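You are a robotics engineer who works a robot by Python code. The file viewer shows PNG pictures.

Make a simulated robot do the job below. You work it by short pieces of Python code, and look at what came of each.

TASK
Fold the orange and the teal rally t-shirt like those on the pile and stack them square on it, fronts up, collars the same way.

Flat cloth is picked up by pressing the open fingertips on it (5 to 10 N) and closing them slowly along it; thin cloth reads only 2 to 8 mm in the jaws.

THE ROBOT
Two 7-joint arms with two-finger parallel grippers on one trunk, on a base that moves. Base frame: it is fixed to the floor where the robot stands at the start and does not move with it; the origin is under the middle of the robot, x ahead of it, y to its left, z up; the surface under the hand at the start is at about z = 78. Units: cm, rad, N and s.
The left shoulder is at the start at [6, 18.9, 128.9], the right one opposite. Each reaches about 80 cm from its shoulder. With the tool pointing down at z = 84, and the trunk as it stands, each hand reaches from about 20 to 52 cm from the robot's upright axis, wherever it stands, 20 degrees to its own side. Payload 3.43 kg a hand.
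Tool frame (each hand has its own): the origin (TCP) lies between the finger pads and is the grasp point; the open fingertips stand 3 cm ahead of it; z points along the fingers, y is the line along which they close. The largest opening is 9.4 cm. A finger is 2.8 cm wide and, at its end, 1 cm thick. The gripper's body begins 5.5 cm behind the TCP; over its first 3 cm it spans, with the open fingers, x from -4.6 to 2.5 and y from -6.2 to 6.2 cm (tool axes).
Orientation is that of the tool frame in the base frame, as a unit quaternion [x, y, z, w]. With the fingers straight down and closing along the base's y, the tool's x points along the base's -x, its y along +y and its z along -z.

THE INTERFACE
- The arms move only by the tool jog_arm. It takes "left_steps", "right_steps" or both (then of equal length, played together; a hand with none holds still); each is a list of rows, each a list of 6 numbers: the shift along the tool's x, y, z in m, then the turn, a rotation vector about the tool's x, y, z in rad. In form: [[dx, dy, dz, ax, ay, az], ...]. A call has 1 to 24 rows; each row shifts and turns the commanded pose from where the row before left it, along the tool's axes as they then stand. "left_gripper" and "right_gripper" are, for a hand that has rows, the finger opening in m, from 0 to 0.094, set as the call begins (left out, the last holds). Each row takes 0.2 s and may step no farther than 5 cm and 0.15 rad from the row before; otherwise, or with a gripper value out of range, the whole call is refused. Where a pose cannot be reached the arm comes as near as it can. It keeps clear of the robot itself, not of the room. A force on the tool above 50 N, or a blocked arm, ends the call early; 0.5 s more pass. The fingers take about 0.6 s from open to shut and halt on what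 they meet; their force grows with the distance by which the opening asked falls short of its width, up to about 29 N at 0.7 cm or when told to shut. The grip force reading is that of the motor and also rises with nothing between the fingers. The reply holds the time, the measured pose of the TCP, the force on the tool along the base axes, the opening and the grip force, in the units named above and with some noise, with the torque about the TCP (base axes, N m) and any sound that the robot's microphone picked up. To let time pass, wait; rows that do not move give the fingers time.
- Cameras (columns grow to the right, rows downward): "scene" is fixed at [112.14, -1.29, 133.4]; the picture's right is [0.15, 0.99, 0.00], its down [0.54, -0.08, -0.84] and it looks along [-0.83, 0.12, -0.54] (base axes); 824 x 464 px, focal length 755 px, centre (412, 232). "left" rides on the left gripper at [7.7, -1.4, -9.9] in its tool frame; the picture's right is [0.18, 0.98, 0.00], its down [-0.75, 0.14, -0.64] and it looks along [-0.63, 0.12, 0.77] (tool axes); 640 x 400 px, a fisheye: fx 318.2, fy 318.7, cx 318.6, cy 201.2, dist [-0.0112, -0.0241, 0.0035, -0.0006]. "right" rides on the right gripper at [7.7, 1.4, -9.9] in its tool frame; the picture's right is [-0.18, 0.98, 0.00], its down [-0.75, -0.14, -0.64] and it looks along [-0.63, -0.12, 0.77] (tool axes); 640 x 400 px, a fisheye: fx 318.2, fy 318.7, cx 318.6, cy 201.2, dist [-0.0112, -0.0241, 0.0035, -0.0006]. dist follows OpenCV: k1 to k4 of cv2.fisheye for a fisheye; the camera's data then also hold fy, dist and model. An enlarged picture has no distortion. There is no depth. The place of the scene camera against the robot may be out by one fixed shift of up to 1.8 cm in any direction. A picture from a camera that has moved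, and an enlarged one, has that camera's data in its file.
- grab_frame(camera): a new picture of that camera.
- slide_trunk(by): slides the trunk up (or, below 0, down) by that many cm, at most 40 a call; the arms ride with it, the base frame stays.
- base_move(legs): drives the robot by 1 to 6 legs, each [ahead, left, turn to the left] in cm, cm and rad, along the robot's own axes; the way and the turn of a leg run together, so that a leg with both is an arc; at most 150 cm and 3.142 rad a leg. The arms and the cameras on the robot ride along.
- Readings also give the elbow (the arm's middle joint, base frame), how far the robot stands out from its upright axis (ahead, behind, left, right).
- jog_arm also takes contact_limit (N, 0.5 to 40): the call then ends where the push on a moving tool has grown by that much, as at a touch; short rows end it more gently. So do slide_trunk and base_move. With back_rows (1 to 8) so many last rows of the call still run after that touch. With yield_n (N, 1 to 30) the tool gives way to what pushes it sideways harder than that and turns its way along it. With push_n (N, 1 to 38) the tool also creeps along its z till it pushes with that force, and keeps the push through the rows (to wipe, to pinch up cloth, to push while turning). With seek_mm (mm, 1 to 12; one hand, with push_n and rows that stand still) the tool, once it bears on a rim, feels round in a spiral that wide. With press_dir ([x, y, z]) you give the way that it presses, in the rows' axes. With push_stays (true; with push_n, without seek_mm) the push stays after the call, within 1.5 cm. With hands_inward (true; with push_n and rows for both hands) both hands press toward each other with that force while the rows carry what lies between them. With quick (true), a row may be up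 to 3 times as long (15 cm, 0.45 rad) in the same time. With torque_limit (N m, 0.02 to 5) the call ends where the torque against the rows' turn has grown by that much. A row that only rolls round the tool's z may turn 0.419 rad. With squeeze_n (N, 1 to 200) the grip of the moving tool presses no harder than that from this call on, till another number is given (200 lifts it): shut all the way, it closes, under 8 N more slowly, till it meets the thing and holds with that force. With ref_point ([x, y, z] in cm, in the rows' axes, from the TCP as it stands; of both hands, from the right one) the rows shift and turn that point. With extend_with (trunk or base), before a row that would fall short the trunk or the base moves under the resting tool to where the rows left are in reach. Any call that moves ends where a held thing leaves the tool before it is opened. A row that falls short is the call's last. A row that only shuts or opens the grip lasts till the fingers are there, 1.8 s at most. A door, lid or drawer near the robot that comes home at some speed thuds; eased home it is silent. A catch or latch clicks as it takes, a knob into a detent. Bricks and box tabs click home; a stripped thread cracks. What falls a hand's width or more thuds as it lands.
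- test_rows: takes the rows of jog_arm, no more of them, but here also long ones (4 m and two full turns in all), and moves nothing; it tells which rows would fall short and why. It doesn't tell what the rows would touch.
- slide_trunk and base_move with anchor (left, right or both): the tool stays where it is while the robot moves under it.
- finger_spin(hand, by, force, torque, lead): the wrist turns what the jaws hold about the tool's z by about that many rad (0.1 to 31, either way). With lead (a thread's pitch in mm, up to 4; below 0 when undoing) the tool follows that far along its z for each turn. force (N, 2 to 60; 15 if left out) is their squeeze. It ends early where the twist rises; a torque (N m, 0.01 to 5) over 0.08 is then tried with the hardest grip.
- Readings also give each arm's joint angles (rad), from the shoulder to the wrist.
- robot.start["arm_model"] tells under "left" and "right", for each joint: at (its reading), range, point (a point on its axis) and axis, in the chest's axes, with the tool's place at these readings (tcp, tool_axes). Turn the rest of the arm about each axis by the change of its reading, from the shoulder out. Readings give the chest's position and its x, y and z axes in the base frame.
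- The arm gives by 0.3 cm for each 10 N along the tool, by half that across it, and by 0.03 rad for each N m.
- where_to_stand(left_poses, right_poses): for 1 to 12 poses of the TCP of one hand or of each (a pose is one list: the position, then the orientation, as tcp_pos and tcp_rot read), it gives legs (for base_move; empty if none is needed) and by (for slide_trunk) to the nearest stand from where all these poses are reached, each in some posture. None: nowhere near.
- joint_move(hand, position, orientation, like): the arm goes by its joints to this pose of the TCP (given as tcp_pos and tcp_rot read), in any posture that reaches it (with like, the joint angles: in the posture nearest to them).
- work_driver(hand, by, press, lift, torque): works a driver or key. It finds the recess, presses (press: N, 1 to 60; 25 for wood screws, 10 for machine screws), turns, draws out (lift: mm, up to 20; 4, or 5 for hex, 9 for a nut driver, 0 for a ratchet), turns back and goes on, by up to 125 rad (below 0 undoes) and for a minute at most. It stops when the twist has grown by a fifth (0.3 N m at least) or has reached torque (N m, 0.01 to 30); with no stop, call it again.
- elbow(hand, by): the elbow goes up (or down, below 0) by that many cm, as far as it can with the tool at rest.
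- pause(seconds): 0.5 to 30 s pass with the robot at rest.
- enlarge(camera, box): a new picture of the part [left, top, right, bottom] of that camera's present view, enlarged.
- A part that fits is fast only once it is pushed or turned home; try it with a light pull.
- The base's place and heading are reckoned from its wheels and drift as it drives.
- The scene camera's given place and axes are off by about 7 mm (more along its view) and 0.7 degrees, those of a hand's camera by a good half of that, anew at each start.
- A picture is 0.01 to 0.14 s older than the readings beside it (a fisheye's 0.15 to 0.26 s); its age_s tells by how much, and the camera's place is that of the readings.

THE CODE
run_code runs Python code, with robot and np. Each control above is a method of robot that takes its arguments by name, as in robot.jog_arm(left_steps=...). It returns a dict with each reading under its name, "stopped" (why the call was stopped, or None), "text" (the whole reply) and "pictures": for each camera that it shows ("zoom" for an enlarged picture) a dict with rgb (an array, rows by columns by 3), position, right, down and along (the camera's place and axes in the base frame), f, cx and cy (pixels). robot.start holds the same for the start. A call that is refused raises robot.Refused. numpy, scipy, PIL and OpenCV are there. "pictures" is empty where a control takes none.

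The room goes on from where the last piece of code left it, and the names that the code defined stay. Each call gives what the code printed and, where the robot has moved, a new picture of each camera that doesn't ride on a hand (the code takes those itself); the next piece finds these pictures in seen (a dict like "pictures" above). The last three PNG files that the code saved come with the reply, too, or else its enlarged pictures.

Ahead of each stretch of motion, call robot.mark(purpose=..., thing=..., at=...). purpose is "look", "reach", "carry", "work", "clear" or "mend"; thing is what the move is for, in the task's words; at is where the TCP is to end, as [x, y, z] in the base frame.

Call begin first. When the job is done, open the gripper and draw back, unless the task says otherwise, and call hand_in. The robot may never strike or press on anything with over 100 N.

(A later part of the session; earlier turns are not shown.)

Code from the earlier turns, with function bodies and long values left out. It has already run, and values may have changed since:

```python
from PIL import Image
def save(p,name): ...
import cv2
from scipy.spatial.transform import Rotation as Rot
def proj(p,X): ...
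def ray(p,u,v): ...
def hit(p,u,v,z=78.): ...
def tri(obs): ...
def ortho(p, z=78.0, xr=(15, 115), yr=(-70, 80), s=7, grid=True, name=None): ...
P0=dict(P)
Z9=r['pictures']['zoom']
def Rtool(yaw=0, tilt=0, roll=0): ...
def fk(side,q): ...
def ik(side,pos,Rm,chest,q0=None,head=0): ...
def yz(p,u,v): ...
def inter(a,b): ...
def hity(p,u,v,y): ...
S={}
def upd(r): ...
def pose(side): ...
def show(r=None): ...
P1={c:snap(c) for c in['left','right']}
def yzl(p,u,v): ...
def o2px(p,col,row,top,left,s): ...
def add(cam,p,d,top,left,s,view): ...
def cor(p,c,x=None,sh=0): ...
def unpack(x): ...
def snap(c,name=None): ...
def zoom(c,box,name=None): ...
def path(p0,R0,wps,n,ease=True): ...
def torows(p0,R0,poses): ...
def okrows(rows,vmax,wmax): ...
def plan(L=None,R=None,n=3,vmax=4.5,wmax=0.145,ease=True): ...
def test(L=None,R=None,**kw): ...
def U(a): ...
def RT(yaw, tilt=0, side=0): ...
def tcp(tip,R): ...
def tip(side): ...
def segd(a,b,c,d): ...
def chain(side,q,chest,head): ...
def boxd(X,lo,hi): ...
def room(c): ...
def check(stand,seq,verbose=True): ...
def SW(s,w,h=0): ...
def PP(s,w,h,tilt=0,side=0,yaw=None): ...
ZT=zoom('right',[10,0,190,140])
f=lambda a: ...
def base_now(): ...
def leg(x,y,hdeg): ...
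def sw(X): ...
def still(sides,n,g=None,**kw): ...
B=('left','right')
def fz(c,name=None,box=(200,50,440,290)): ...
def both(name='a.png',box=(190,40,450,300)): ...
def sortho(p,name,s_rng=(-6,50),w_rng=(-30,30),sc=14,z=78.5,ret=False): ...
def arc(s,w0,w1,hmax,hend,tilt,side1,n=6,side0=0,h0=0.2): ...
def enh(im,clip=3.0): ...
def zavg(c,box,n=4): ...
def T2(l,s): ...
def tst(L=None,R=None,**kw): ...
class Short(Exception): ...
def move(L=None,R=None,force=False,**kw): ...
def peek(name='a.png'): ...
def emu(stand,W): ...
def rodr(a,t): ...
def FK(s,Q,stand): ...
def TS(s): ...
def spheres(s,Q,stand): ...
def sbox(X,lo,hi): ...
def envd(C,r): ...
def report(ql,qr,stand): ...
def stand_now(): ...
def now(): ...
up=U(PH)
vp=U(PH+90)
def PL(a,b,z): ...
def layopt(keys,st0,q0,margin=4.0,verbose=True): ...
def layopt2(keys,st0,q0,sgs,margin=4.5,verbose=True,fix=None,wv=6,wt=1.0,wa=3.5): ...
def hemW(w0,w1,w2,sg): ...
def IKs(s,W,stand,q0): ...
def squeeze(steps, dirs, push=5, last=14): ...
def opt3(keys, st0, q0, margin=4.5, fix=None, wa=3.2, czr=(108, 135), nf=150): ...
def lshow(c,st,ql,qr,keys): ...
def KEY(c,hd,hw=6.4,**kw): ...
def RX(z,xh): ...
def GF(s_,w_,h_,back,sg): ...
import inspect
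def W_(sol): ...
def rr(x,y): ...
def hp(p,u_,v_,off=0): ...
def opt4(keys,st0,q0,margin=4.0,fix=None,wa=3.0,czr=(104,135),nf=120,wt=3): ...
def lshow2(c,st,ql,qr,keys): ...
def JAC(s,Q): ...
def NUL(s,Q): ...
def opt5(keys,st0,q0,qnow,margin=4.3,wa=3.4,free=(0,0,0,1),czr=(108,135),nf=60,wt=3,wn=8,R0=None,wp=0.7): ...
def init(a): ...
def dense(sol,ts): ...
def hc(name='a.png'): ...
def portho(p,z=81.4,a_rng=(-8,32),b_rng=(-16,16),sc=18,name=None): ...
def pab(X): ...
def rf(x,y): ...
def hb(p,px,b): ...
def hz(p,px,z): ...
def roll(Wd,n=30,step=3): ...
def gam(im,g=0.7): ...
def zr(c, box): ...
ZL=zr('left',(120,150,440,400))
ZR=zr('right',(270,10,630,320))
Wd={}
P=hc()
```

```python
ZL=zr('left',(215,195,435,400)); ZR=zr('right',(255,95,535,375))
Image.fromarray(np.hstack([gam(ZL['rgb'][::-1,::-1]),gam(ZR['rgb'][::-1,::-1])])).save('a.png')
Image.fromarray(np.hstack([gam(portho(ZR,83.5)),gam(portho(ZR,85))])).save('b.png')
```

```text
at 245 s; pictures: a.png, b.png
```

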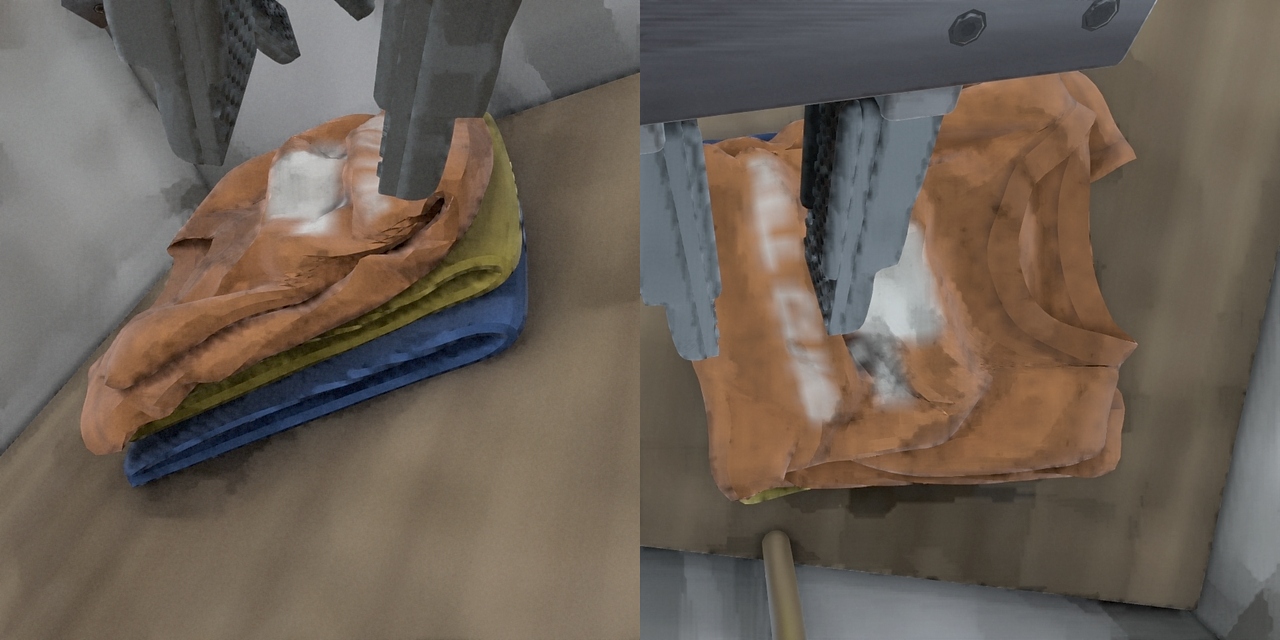

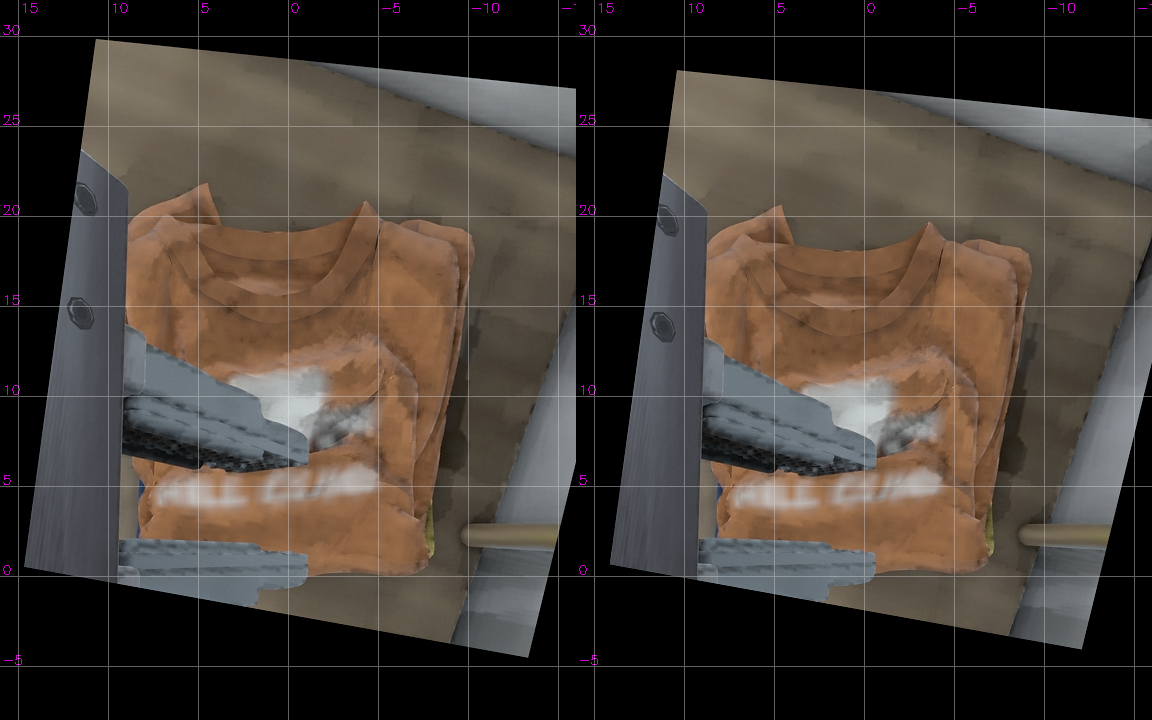

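```python
for nm,o in dict(white=[(ZL,*rr(300,150)),(ZR,*rr(295,335))],tipR=[(ZL,*rr(168,247)),(ZR,*rr(497,343))],cornerL=[(ZL,*rr(88,450)),(ZR,*rr(495,158))],text=[(ZL,*rr(368,220)),(ZR,*rr(118,160))]).items():
    X,e=tri(o); print(nm,pab(X),np.round(e,2))
TL1=zr('left',(440,70,640,350)); TR1=zr('right',(0,30,200,270))
Image.fromarray(np.hstack([gam(TL1['rgb'][::-1,::-1],0.55),gam(TR1['rgb'][::-1,::-1],0.55)])).save('a.png')
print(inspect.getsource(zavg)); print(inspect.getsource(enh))
import os; print(sorted(os.listdir('.')))
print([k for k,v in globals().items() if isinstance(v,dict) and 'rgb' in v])
print(list(robot.start['pictures']))
```

```text
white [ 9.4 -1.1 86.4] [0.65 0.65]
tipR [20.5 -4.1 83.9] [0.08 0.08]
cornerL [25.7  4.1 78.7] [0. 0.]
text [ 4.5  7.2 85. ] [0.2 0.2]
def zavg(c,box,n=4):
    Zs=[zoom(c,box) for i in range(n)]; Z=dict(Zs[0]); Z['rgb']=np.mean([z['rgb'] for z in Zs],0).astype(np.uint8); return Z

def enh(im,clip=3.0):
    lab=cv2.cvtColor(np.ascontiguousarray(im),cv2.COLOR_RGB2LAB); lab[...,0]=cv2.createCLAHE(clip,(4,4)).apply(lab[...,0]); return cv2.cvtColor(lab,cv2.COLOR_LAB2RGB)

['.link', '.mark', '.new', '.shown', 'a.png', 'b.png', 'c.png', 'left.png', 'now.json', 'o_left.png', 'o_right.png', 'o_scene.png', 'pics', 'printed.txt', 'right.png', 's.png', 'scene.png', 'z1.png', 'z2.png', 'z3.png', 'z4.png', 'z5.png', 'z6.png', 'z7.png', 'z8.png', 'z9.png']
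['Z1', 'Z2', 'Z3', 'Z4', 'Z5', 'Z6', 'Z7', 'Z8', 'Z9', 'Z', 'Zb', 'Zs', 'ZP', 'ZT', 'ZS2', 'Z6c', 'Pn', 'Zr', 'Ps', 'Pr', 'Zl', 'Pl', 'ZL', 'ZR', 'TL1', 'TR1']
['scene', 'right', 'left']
at 245 s; pictures: a.png
```

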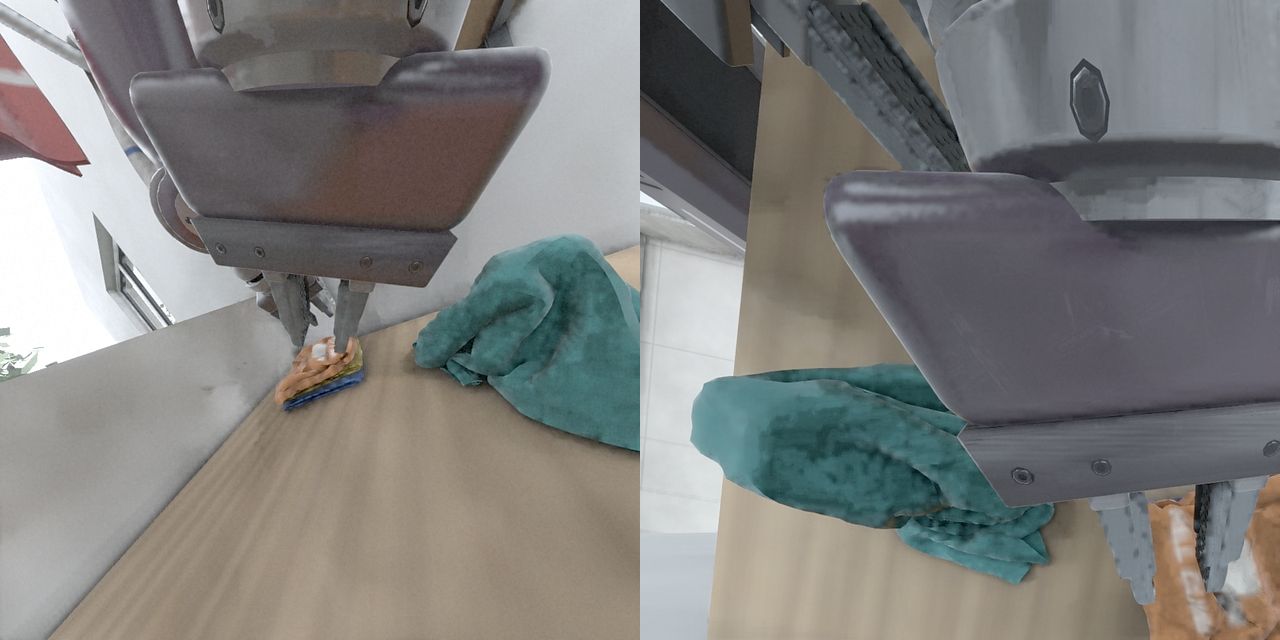

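```python
def zra(c,box,n=3): return zavg(c,(640-box[2],400-box[3],640-box[0],400-box[1]),n)
TL1=zra('left',(510,170,620,330)); TR1=zra('right',(50,130,180,260))
Image.fromarray(np.hstack([enh(gam(TL1['rgb'][::-1,::-1],0.6),2),enh(gam(TR1['rgb'][::-1,::-1],0.6),2)])).save('a.png')
for k in ['ZT','ZP','ZS2','Pn','Zr','Pr','Z1','Z2','Z3','Z4']: z=globals()[k]; print(k,z['rgb'].shape,np.round(z['position'],0),np.round(z['along'],2),round(z['f']))
Image.fromarray(enh(gam(ZT['rgb'],0.6),2)).save('b.png')
```

```text
ZT (640, 640, 3) [ 64.  10. 106.] [ 0.55 -0.76 -0.35] 330
ZP (640, 640, 3) [ 64.  10. 106.] [ 0.55 -0.76 -0.35] 884
ZS2 (464, 824, 3) [112.  -1. 133.] [-0.83  0.13 -0.54] 1592
Pn (400, 640, 3) [51. 51. 92.] [ 0.64  0.03 -0.77] 318
Zr (640, 640, 3) [51. 51. 92.] [ 0.64  0.03 -0.77] 259
Pr (400, 640, 3) [68. 28. 97.] [ 0.85 -0.17 -0.51] 318
Z1 (640, 640, 3) [ 33.  31. 112.] [ 0.64  0.12 -0.76] 298
Z2 (640, 640, 3) [72. 29. 93.] [ 0.81 -0.19 -0.56] 615
Z3 (464, 824, 3) [112.  -1. 133.] [-0.83  0.12 -0.54] 1509
Z4 (640, 640, 3) [ 27.  -3. 116.] [ 0.63 -0.12 -0.77] 325
at 245 s; pictures: a.png, b.png
```

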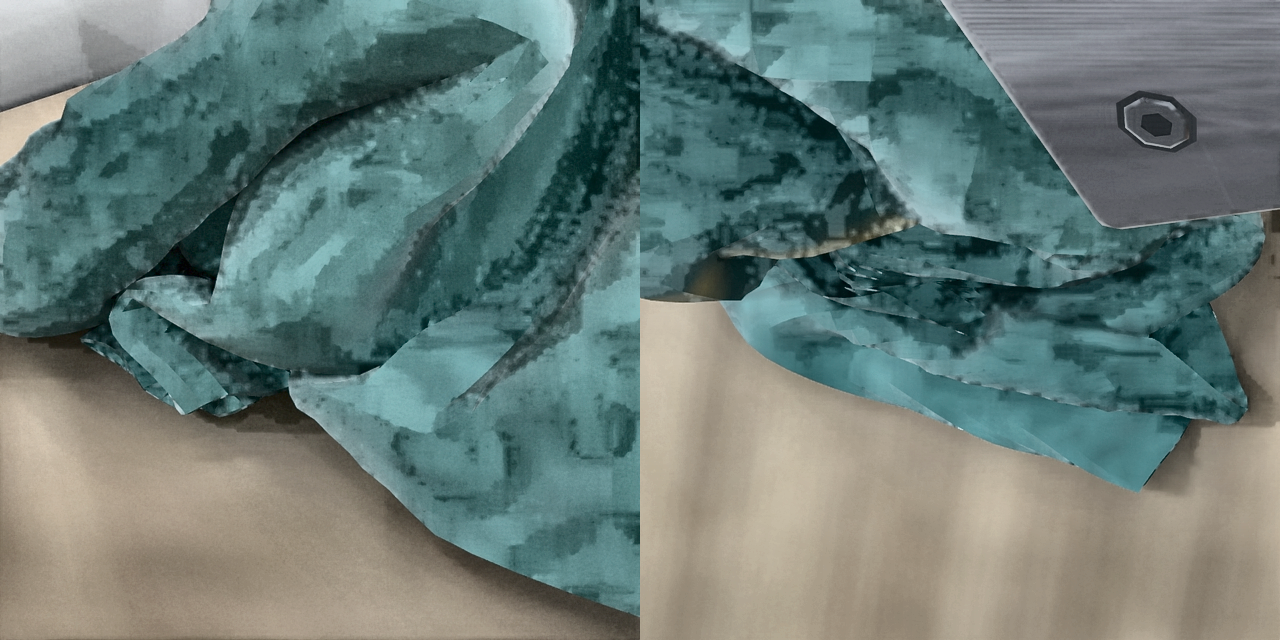

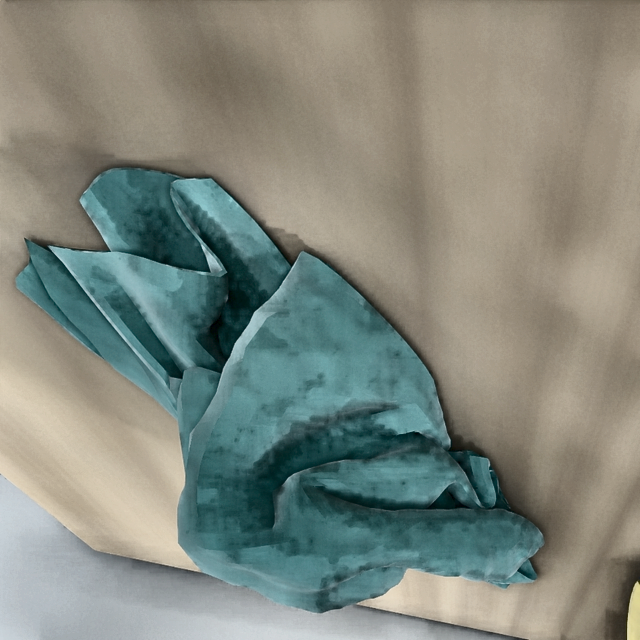

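```python
allp={k:v for k,v in globals().items() if isinstance(v,dict) and 'rgb' in v}
for k,v in list(globals().items()):
    if isinstance(v,dict) and k not in('allp',):
        for kk,vv in v.items():
            if isinstance(vv,dict) and 'rgb' in vv: allp[k+'.'+str(kk)]=vv
for k,z in allp.items():
    uv=proj(z,np.array([[55,-16,84.]]))[0]; H_,W__=z['rgb'].shape[:2]
    if 0<uv[0]<W__ and 0<uv[1]<H_ and (np.array([55,-16,84])-z['position'])@np.array(z['along'])>0: print(k,z['rgb'].shape,np.round(z['position'],0),round(z['f']),uv.round())
print(len(os.listdir('pics')),sorted(os.listdir('pics'))[:5])
```

```text
Z7 (640, 640, 3) [ 27.  -3. 116.] 178 [229. 392.]
Z8 (640, 640, 3) [ 33.  31. 112.] 261 [127. 490.]
Z9 (464, 824, 3) [112.  -1. 133.] 1805 [397. 207.]
ZT (640, 640, 3) [ 64.  10. 106.] 330 [350. 518.]
ZS2 (464, 824, 3) [112.  -1. 133.] 1592 [ 18. 383.]
Ps (464, 824, 3) [112.  -1. 133.] 755 [168. 362.]
TL1 (640, 640, 3) [62.  7. 97.] 653 [224. 546.]
TR1 (640, 640, 3) [ 78. -17. 107.] 858 [602. 559.]
seen.scene (464, 824, 3) [112.  -1. 133.] 755 [174. 356.]
P.left (400, 640, 3) [62.  7. 97.] 318 [ 33. 212.]
P.right (400, 640, 3) [ 78. -17. 107.] 318 [585. 268.]
P0.left (400, 640, 3) [ 33.  31. 112.] 318 [  6. 151.]
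P0.right (400, 640, 3) [ 27.  -3. 116.] 318 [267. 220.]
P0.scene (464, 824, 3) [112.  -1. 133.] 755 [174. 356.]
P0.zright (640, 640, 3) [ 27.  -3. 116.] 233 [102. 514.]
P1.right (400, 640, 3) [ 47.  12. 116.] 318 [114. 118.]
P2.right (400, 640, 3) [ 64.  10. 106.] 318 [75. 72.]
728 ['000_left.json', '000_left.png', '000_right.json', '000_right.png', '000_scene.json']
at 245 s; pictures: none, as the robot has not moved
```

```python
def view(p,c,f=900,n=640,upv=(0,0,1.)):
    # upright pinhole re-projection of picture p centred on the point c
    o=np.array(p['position'],float); a=np.array(c,float)-o; a/=np.linalg.norm(a); r=np.cross(a,upv); r/=np.linalg.norm(r); d=np.cross(a,r)
    g=(np.arange(n)-n/2)/f; X=o+30*(a+g[None,:,None]*r+g[:,None,None]*d)
    uv=proj(p,X).astype(np.float32); im=cv2.remap(p['rgb'],uv[...,0],uv[...,1],cv2.INTER_CUBIC)
    return dict(rgb=im,position=o,right=r,down=d,along=a,f=f,cx=n/2,cy=n/2)
c0=[55,-16,82]
V1=view(Z9,c0,1500); V2=view(P0['right'],c0,900); V3=view(P1['right'],c0,850); V4=view(ZT,c0,700)
Image.fromarray(np.vstack([np.hstack([enh(gam(V1['rgb'],.6),2),enh(gam(V2['rgb'],.6),2)]),np.hstack([enh(gam(V3['rgb'],.6),2),enh(gam(V4['rgb'],.6),2)])])).save('a.png')
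```

```text
at 245 s; pictures: a.png
```

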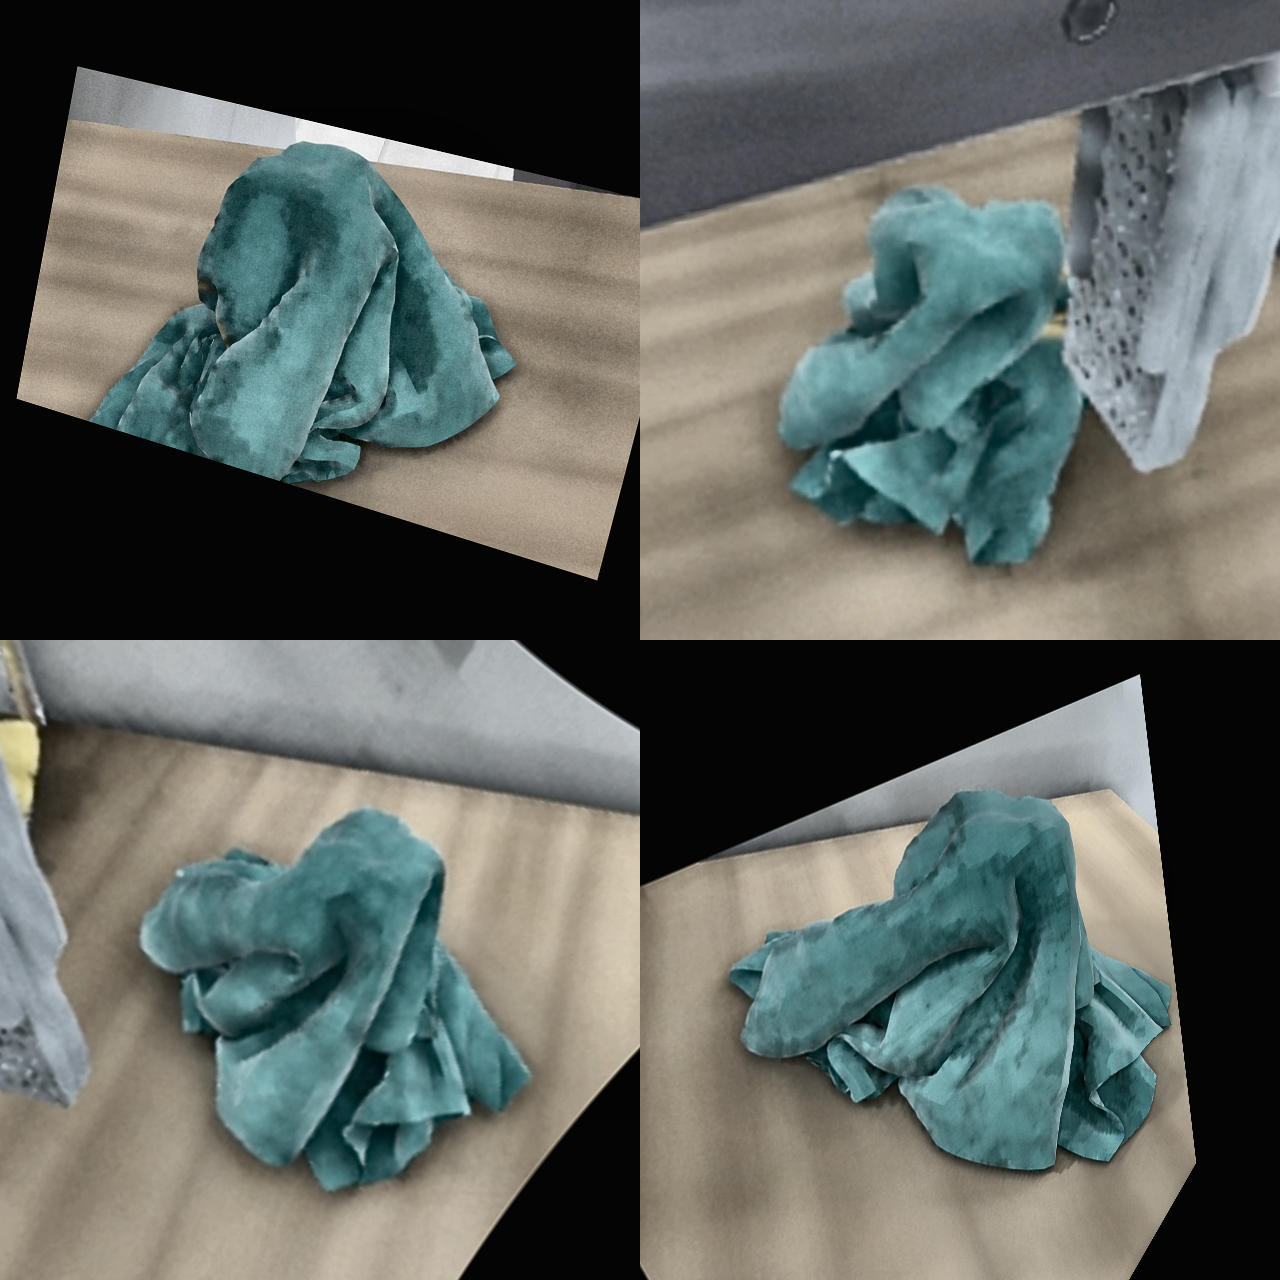

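```python
Rl=pose('left')[1]
Wd={'left':[(np.array([60,12,101.]),Rl),(np.array([56,23,105.]),Rl)],
    'right':[(np.array([70,-8,98.]),Rot.from_rotvec([0,0,-1.1])*Rot.from_rotvec(up*np.radians(20))*pose('right')[1]),(np.array([60,-6,97.]),Rtool(-35,25))]}
Q=roll(Wd,30); print(tst(Wd['left'],Wd['right']))
print(Q['right'][::4].round(2)); print(Q['left'][::4].round(2))
```

```text
left ikerr 4.8 [-0.97 -0.29  0.35  2.55 -1.9   0.48  1.42]
right ikerr 3.7 [ 0.13 -0.27  0.64  2.27 -1.07  0.2   1.44]
L glass 9.1 table 11.7 | R line 3.9 shelf 5.3 |  arms 6.7
L glass 9.1 table 11.7 | R line 2.2 shelf 3.4 |  arms 4.5
L glass 7.7 table 11.7 | R line 2.4 shelf 3.4 |  arms 5.6
L glass 6.6 table 11.7 | R line 3.2 shelf 4.3 |  arms 6.9
L glass 6.6 table 11.7 | R line 4.1 shelf 5.2 |  arms 8.4
L glass 6.6 table 11.7 | R shelf 6.5 line 7.3 |  arms 10.5
L glass 6.7 table 11.7 | R shelf 6.5 teal0 11.3 |  arms 12.5
L glass 6.7 table 11.7 | R shelf 7.0 teal0 10.7 |  arms 13.7
L glass 6.7 table 11.7 | R shelf 8.0 teal0 10.1 |  arms 14.8
L glass 6.7 table 11.7 | R teal0 9.4 shelf 9.6 |  arms 14.7
(False, 'left hand would fall short: row 21, 22, 23, 24 (row 21: joint 2, 4 at its end (1 is at the shoulder); short by 0.6 cm and 0.0 rad; the last pose is in reach with the trunk moved by 10.0 cm; with extend_with the robot looks for a place from which the rows are in reach)\nright hand would fall short: row 7, 8, 9, 10, 11, 12, 13 (row 7: joint 6 at its end (1 is at the shoulder); short by 1.1 cm and 0.087 rad; the last pose is in reach with the trunk moved by -10.0 cm; with extend_with the robot looks for a place from which the rows are in reach)')
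[[ 0.07  0.55  0.43  1.47 -1.13  0.78 -1.08]
 [ 0.02  0.82 -0.21  1.8  -0.81  0.94 -0.97]
 [ 0.03  0.73 -0.22  1.88 -0.57  0.94 -0.83]
 [ 0.08  0.67 -0.22  1.94 -0.35  0.94 -0.69]
 [ 0.11  0.58 -0.21  2.04 -0.25  0.88 -0.44]
 [ 0.14  0.43 -0.18  2.25 -0.23  0.62 -0.14]
 [ 0.16  0.29 -0.13  2.45 -0.34  0.34  0.28]
 [ 0.14 -0.1   0.42  2.36 -0.98  0.18  1.26]]
[[-1.01  0.2   1.08  1.08 -1.59  0.42  1.06]
 [-1.01 -0.01  1.2   1.21 -1.65  0.43  1.13]
 [-1.02 -0.21  1.27  1.35 -1.68  0.44  1.17]
 [-1.02 -0.29  1.15  1.63 -1.83  0.45  1.34]
 [-1.02 -0.29  0.92  1.95 -2.    0.48  1.53]
 [-1.   -0.29  0.71  2.22 -2.12  0.5   1.65]
 [-0.97 -0.29  0.48  2.48 -2.21  0.51  1.72]
 [-0.97 -0.29  0.37  2.55 -2.    0.48  1.51]]
at 245 s; pictures: scene
```

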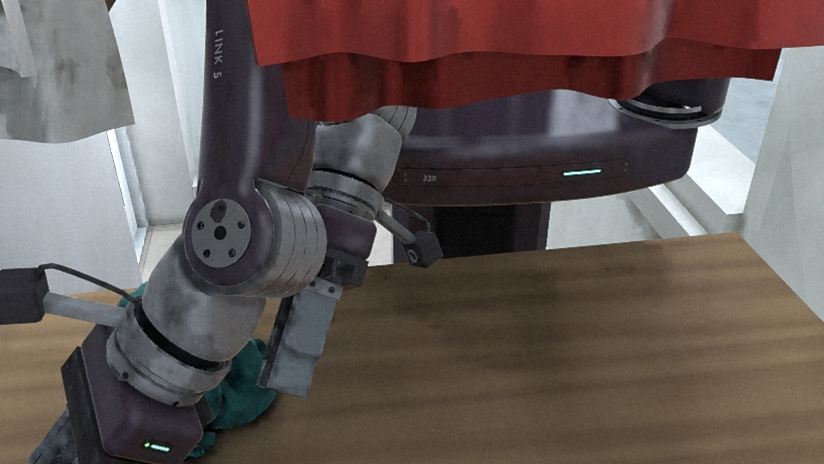

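```python
def jpath(s,goal,q0=None,n=6,stand=None):
    stand=stand or stand_now(); qa=np.array(S[s+'_joint angles']); qb,e,er=ik(s,goal[0],goal[1].as_matrix(),np.array([stand[0],stand[1],stand[3]]),qa if q0 is None else q0,np.radians(stand[2]))
    Q=qa+np.linspace(0,1,n+1)[1:,None]*(qb-qa); p,R,_=FK(s,Q,stand); print(s,'goal q',qb.round(2),round(e,2),round(er,2))
    return [(p[i],Rot.from_matrix(R[i])) for i in range(n-1)]+[goal]
Wd={'left':jpath('left',(np.array([63,19,101.]),Rl)),'right':jpath('right',(np.array([67,-6,97.]),Rtool(-32,25)),[0,0.2,0.4,2,-0.5,0.3,0.8])}
print([w[0].round(0) for w in Wd['right']]); print([w[0].round(0) for w in Wd['left']])
Q=roll(Wd,30); print(tst(Wd['left'],Wd['right']))
```

```text
left goal q [-0.72 -0.29  0.72  2.27 -2.64  0.45  1.94] 0.0 0.0
right goal q [ 0.09 -0.11  0.67  2.   -0.75  0.24  1.1 ] 0.0 0.0
[array([ 77., -16.,  95.]), array([ 75., -14.,  96.]), array([ 73., -12.,  96.]), array([ 71., -10.,  96.]), array([69., -8., 97.]), array([67., -6., 97.])]
[array([69.,  0., 97.]), array([70.,  4., 99.]), array([ 69.,   8., 100.]), array([ 68.,  12., 101.]), array([ 66.,  15., 101.]), array([ 63.,  19., 101.])]
left ikerr 0.0 [-0.72 -0.29  0.72  2.27 -2.64  0.45  1.94]
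right ikerr 0.0 [ 0.09 -0.27  0.92  1.83 -0.57  0.31  0.91]
L glass 9.1 table 11.7 | R shelf 5.3 line 6.0 |  arms 4.6
L glass 9.1 table 11.7 | R shelf 4.2 line 6.4 |  arms 4.8
L glass 9.1 table 11.7 | R shelf 4.8 line 7.1 |  arms 5.8
L glass 8.5 table 11.7 | R shelf 6.0 line 8.1 |  arms 6.6
L glass 7.1 table 11.7 | R shelf 7.1 line 9.3 |  arms 7.7
L glass 7.1 table 11.7 | R shelf 7.2 line 10.6 |  arms 9.2
L glass 7.2 table 11.7 | R shelf 7.4 table 11.7 |  arms 10.9
L glass 7.3 table 11.7 | R shelf 7.8 table 11.7 |  arms 12.6
L glass 7.4 table 11.7 | R shelf 8.5 table 11.7 |  arms 14.1
L glass 7.4 table 11.7 | R shelf 9.4 table 11.7 |  arms 13.8
(True, 'every row is in reach')
at 245 s; pictures: scene
```

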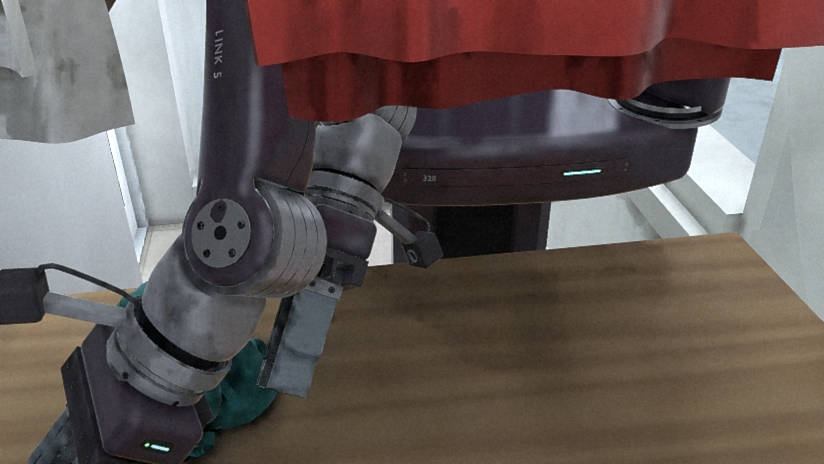

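```python
Wd['left']=jpath('left',(np.array([64,20,100.]),Rtool(-50,22)),[-0.5,0.2,0.3,2.1,-0.3,0.3,0.3])
print([w[0].round(0) for w in Wd['left']])
Q=roll(Wd,30,6); ok=tst(Wd['left'],Wd['right']); print(ok)
if ok[0]:
    robot.mark(purpose='reach',thing='hem of the teal t-shirt',at=[45,-12,83])
    r=move(Wd['left'],Wd['right'],gl=5,gr=5); now()
    P=hc()
    T_R2=zra('right',(330,120,640,400)); T_L2=zra('left',(330,130,600,400)); Image.fromarray(np.hstack([gam(T_L2['rgb'][::-1,::-1]),gam(T_R2['rgb'][::-1,::-1])])).save('b.png'); PA=P
```

```text
left goal q [-0.49 -0.07  0.49  2.05  0.37  0.34 -0.64] 0.0 0.0
[array([70.,  2., 96.]), array([70.,  7., 96.]), array([69., 11., 97.]), array([67., 15., 97.]), array([65., 18., 99.]), array([ 64.,  20., 100.])]
left ikerr 0.0 [-0.49 -0.06  0.46  2.06  0.37  0.33 -0.65]
right ikerr 0.0 [ 0.09 -0.27  0.92  1.83 -0.57  0.31  0.91]
L glass 9.1 table 11.7 | R shelf 4.2 line 6.4 |  arms 5.4
L glass 9.1 table 11.7 | R shelf 6.0 line 8.1 |  arms 6.5
L glass 9.1 table 11.7 | R shelf 7.2 line 10.6 |  arms 8.9
L glass 9.1 table 11.7 | R shelf 7.8 table 11.7 |  arms 12.6
L glass 9.1 table 11.7 | R shelf 9.4 table 11.7 |  arms 13.3
(True, 'every row is in reach')
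left [ 63.94  20.09 100.04] z [ 0.24 -0.28 -0.93] y [0.77 0.64 0.01] F [-0.3, 0.3, -0.1] gap 4.99 g 0.1 elb [42.2, 36.6, 138.3] q [-0.5  -0.07  0.47  2.06  0.34  0.33 -0.61]
right [66.99 -5.87 96.97] z [ 0.36 -0.22 -0.91] y [0.53 0.85 0.  ] F [0.1, 0.3, 0.1] gap 4.97 g 0.2 elb [40.89, 1.91, 135.72] q [ 0.1  -0.22  0.84  1.89 -0.62  0.28  0.97]
base [27.62, 22.3, -0.066] chest [28.01, 22.49, 108.72] t 249.9
err {'left': (array([-0.06,  0.09,  0.04]), 0.006), 'right': (array([-0.01,  0.13, -0.03]), 0.006)}
L glass 9.0 table 12.0 | R shelf 9.1 table 12.0 |  arms 13.2
at 250 s; pictures: scene, a.png, b.png
```

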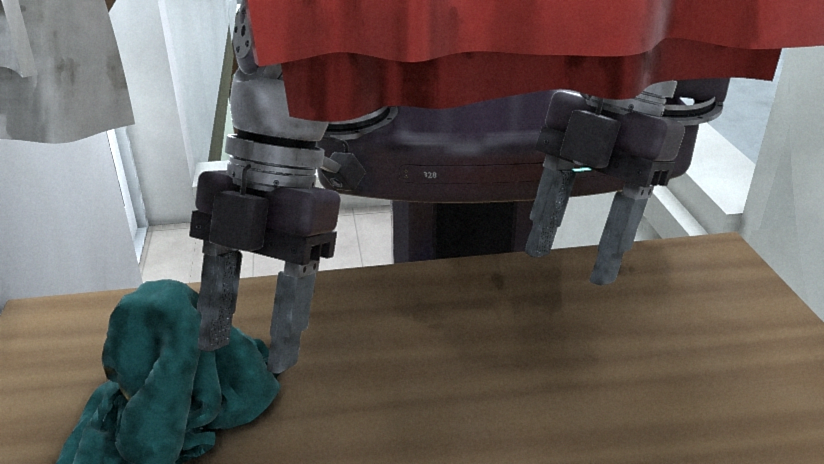

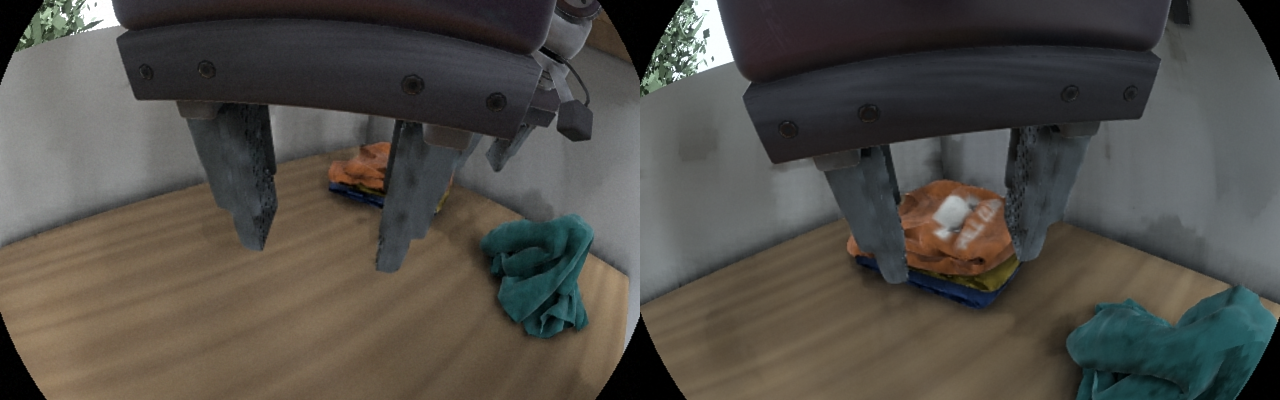

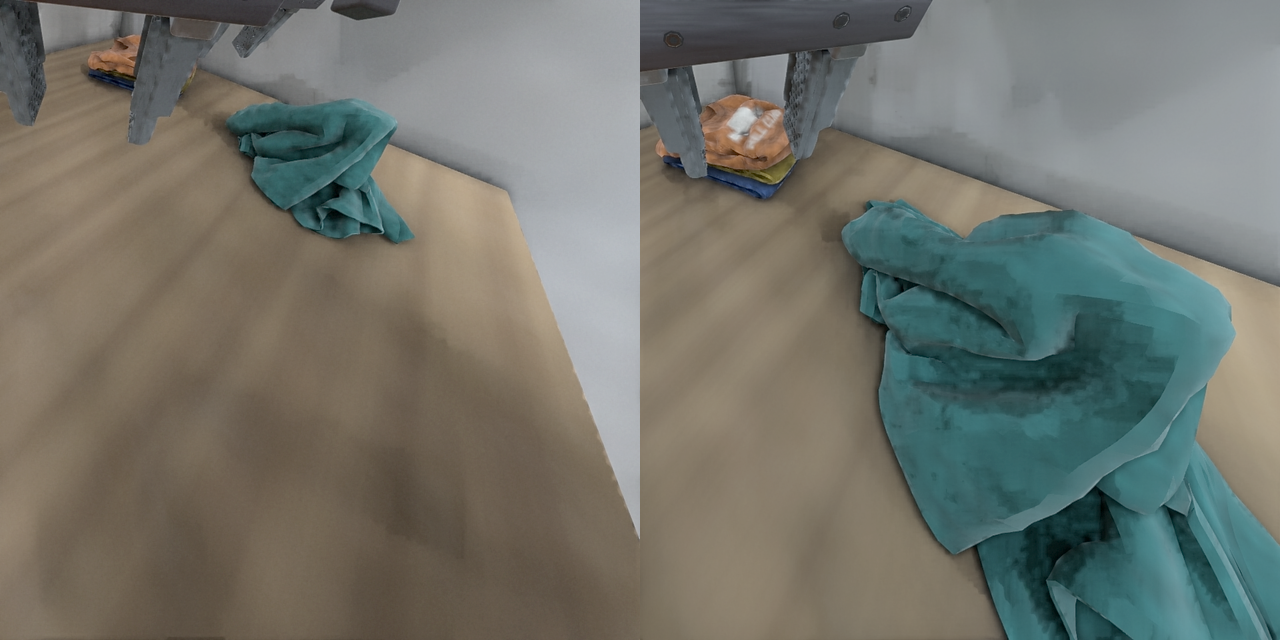

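```python
ZR2=zra('right',(195,165,395,325)); ZL2=zra('left',(315,120,465,230))
Image.fromarray(np.hstack([gam(ZL2['rgb'][::-1,::-1]),gam(ZR2['rgb'][::-1,::-1])])).save('a.png')
```

```text
at 250 s; pictures: a.png
```

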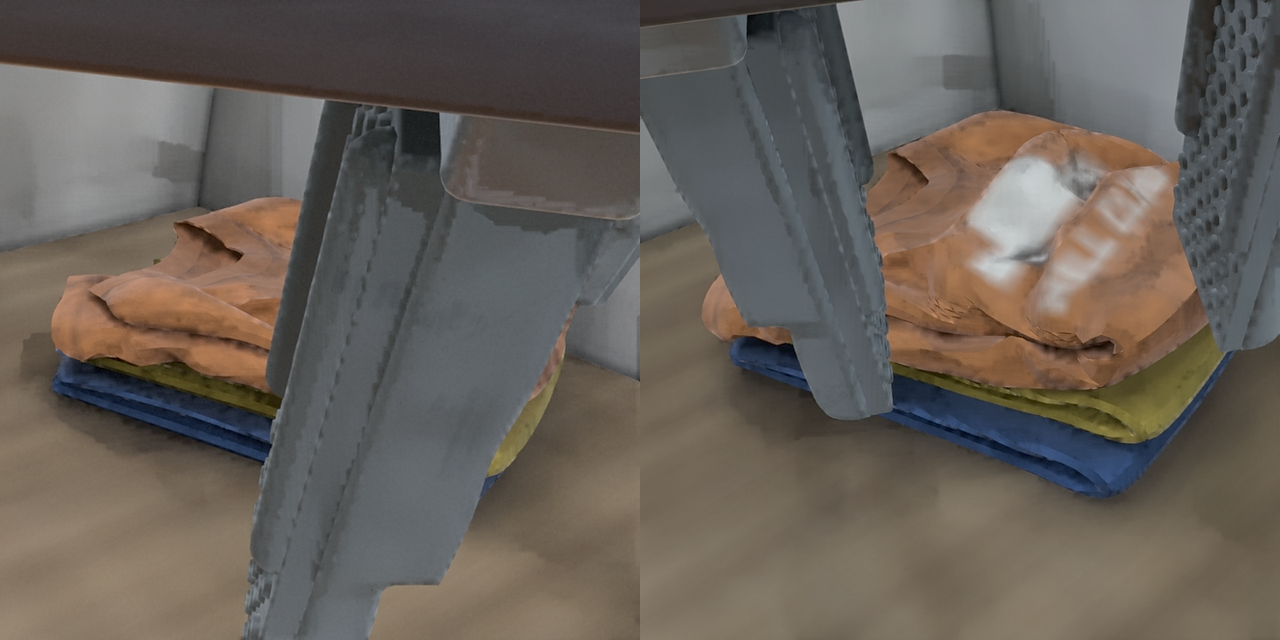

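```python
ims=[]
for z in (84.5,85.5,86.5):
    ims.append(np.vstack([gam(portho(ZR,z,(-2,24),(-11,11),16)),gam(portho(ZR2,z,(-2,24),(-11,11),16))]))
Image.fromarray(np.hstack(ims)).save('a.png')
```

```text
at 250 s; pictures: a.png
```

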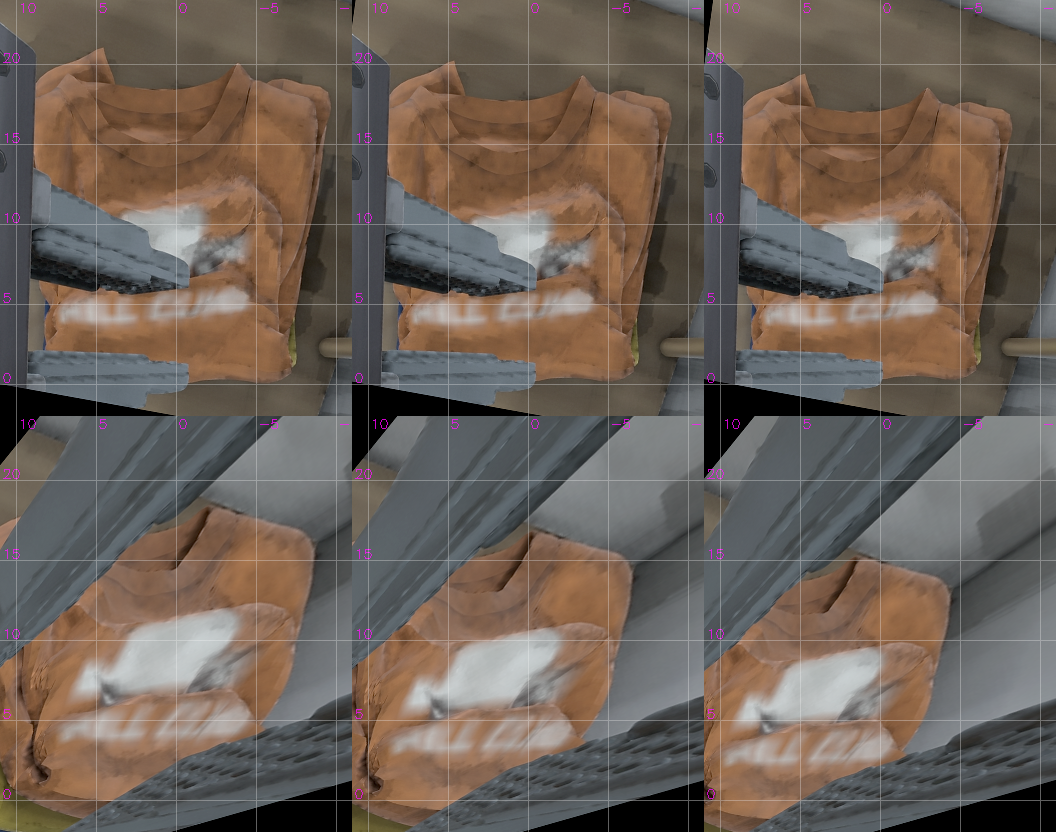

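```python
import json
print(open('pics/000_left.json').read()[:700])
def loadp(nm):
    j=json.load(open('pics/'+nm+'.json')); j=dict(j); j['rgb']=np.array(Image.open('pics/'+nm+'.png').convert('RGB')); return j
X0=np.array([-14,34,5.]); cand=[]
for fn in sorted(os.listdir('pics')):
    if fn.endswith('.json'):
        j=json.load(open('pics/'+fn))
        try:
            uv=proj(j,X0[None])[0]; o=np.array(j['position'])
        except Exception as e: continue
        t=(o[2]-78)/(o[2]-5); xc=o+(X0-o)*t
        if 0<uv[0]<640 and 0<uv[1]<(400 if j.get('model')=='fisheye' else 640) and xc[0]<34: cand.append((fn,o.round(0),uv.round()))
print(cand)
```

```text
{"position": [32.56, 30.63, 112.32], "right": [-0.1852, 0.9827, 0.0015], "down": [0.7497, 0.1404, 0.6468], "along": [0.6353, 0.1209, -0.7627], "f": 318.2, "cx": 318.6, "cy": 201.2, "fy": 318.7, "dist": [-0.0112, -0.0241, 0.0035, -0.0006], "model": "fisheye", "age_s": 0.194}
[('031_zoom.json', array([ 27.,  -3., 116.]), array([351.,  36.])), ('032_zoom.json', array([ 33.,  31., 112.]), array([618.,  45.])), ('035_zoom.json', array([ 27.,  -3., 116.]), array([262.,  47.]))]
at 250 s; pictures: none, as the robot has not moved
```

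```python
ims=[]
for nm in ('031_zoom','032_zoom','035_zoom'):
    j=loadp(nm); im=gam(j['rgb']).copy()
    for (x,y) in [(-20,0),(-20,20),(-20,41),(0,41),(20,41),(0,20)]:
        uv=proj(j,np.array([[x,y,0.]]))[0]
        if abs(uv).max()<3000: cv2.circle(im,(int(uv[0]),int(uv[1])),5,(255,0,0),2); cv2.putText(im,'%d,%d'%(x,y),(int(uv[0])+5,int(uv[1])),0,0.5,(255,0,0),1)
    ims.append(im)
Image.fromarray(np.hstack(ims)).save('a.png')
```

```text
at 250 s; pictures: a.png
```

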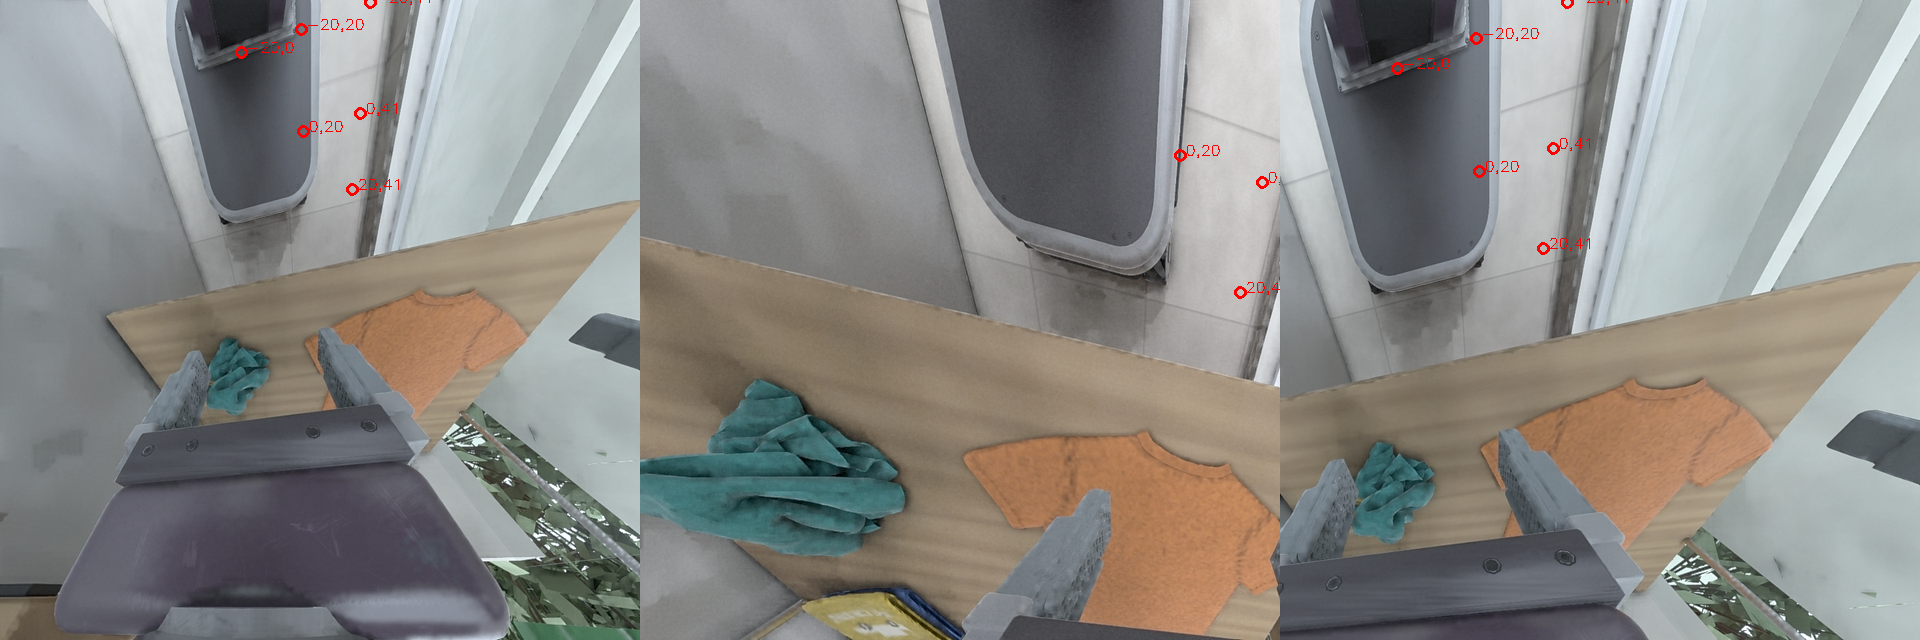

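```python
robot.mark(purpose='reach',thing='hem of the teal t-shirt',at=[42,-7,97])
r=upd(robot.base_move(legs=[leg(2.5,21,-3.8)])); show(r); now()
P=hc(); PB=P
```

```text
left [ 38.82  18.97 100.13] z [ 0.24 -0.28 -0.93] y [0.77 0.64 0.01] F [-0.2, 0.2, 0.4] gap 4.99 g 0.1 elb [17.0, 35.4, 138.3] q [-0.5  -0.07  0.47  2.05  0.34  0.34 -0.61]
right [41.9  -6.98 97.03] z [ 0.36 -0.22 -0.91] y [0.53 0.85 0.  ] F [-0.1, 0.4, 0.1] gap 4.97 g 0.1 elb [15.8, 0.8, 135.68] q [ 0.1  -0.22  0.83  1.89 -0.62  0.28  0.96]
base [2.91, 21.44, -0.076] chest [2.82, 21.33, 108.72] t 252.1
L glass 10.1 table 17.8 | R shelf 8.3 teal0 12.3 |  arms 13.2
at 252 s; pictures: scene, a.png
```

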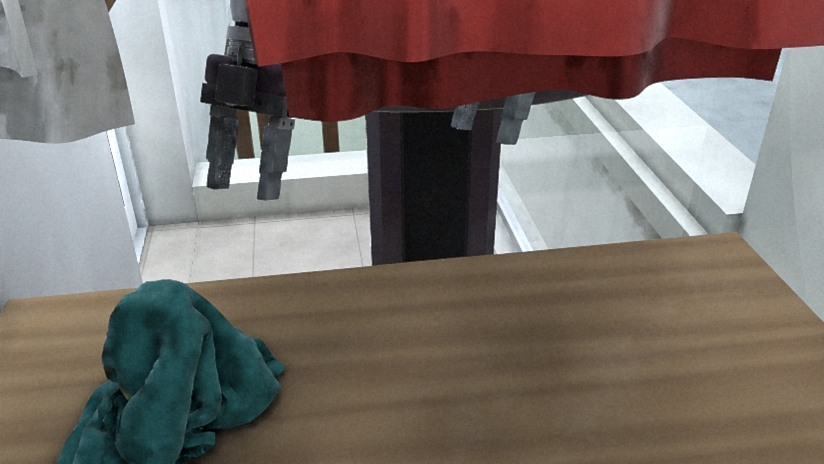

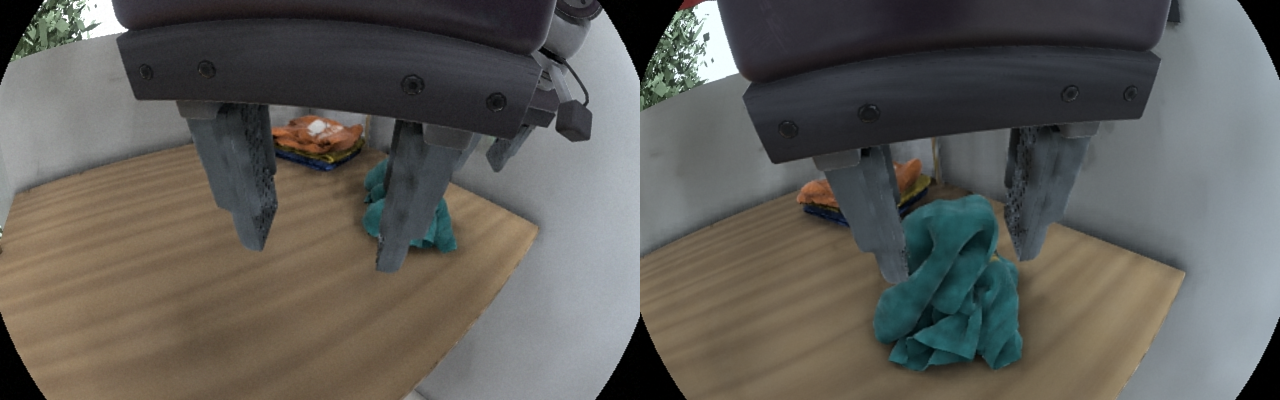

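```python
T3=zra('right',(230,235,390,385),5)
im=T3['rgb'][::-1,::-1]; im=cv2.resize(enh(gam(im,.6),2),None,fx=1.6,fy=1.6,interpolation=cv2.INTER_CUBIC); Image.fromarray(im).save('a.png')
V5=view(T_L2,[47,-14,80],1500); V6=view(ZT,[47,-14,80],1100)
Image.fromarray(np.hstack([enh(gam(V5['rgb'],.6),2),enh(gam(V6['rgb'],.6),2)])).save('b.png')
```

```text
at 252 s; pictures: a.png, b.png
```

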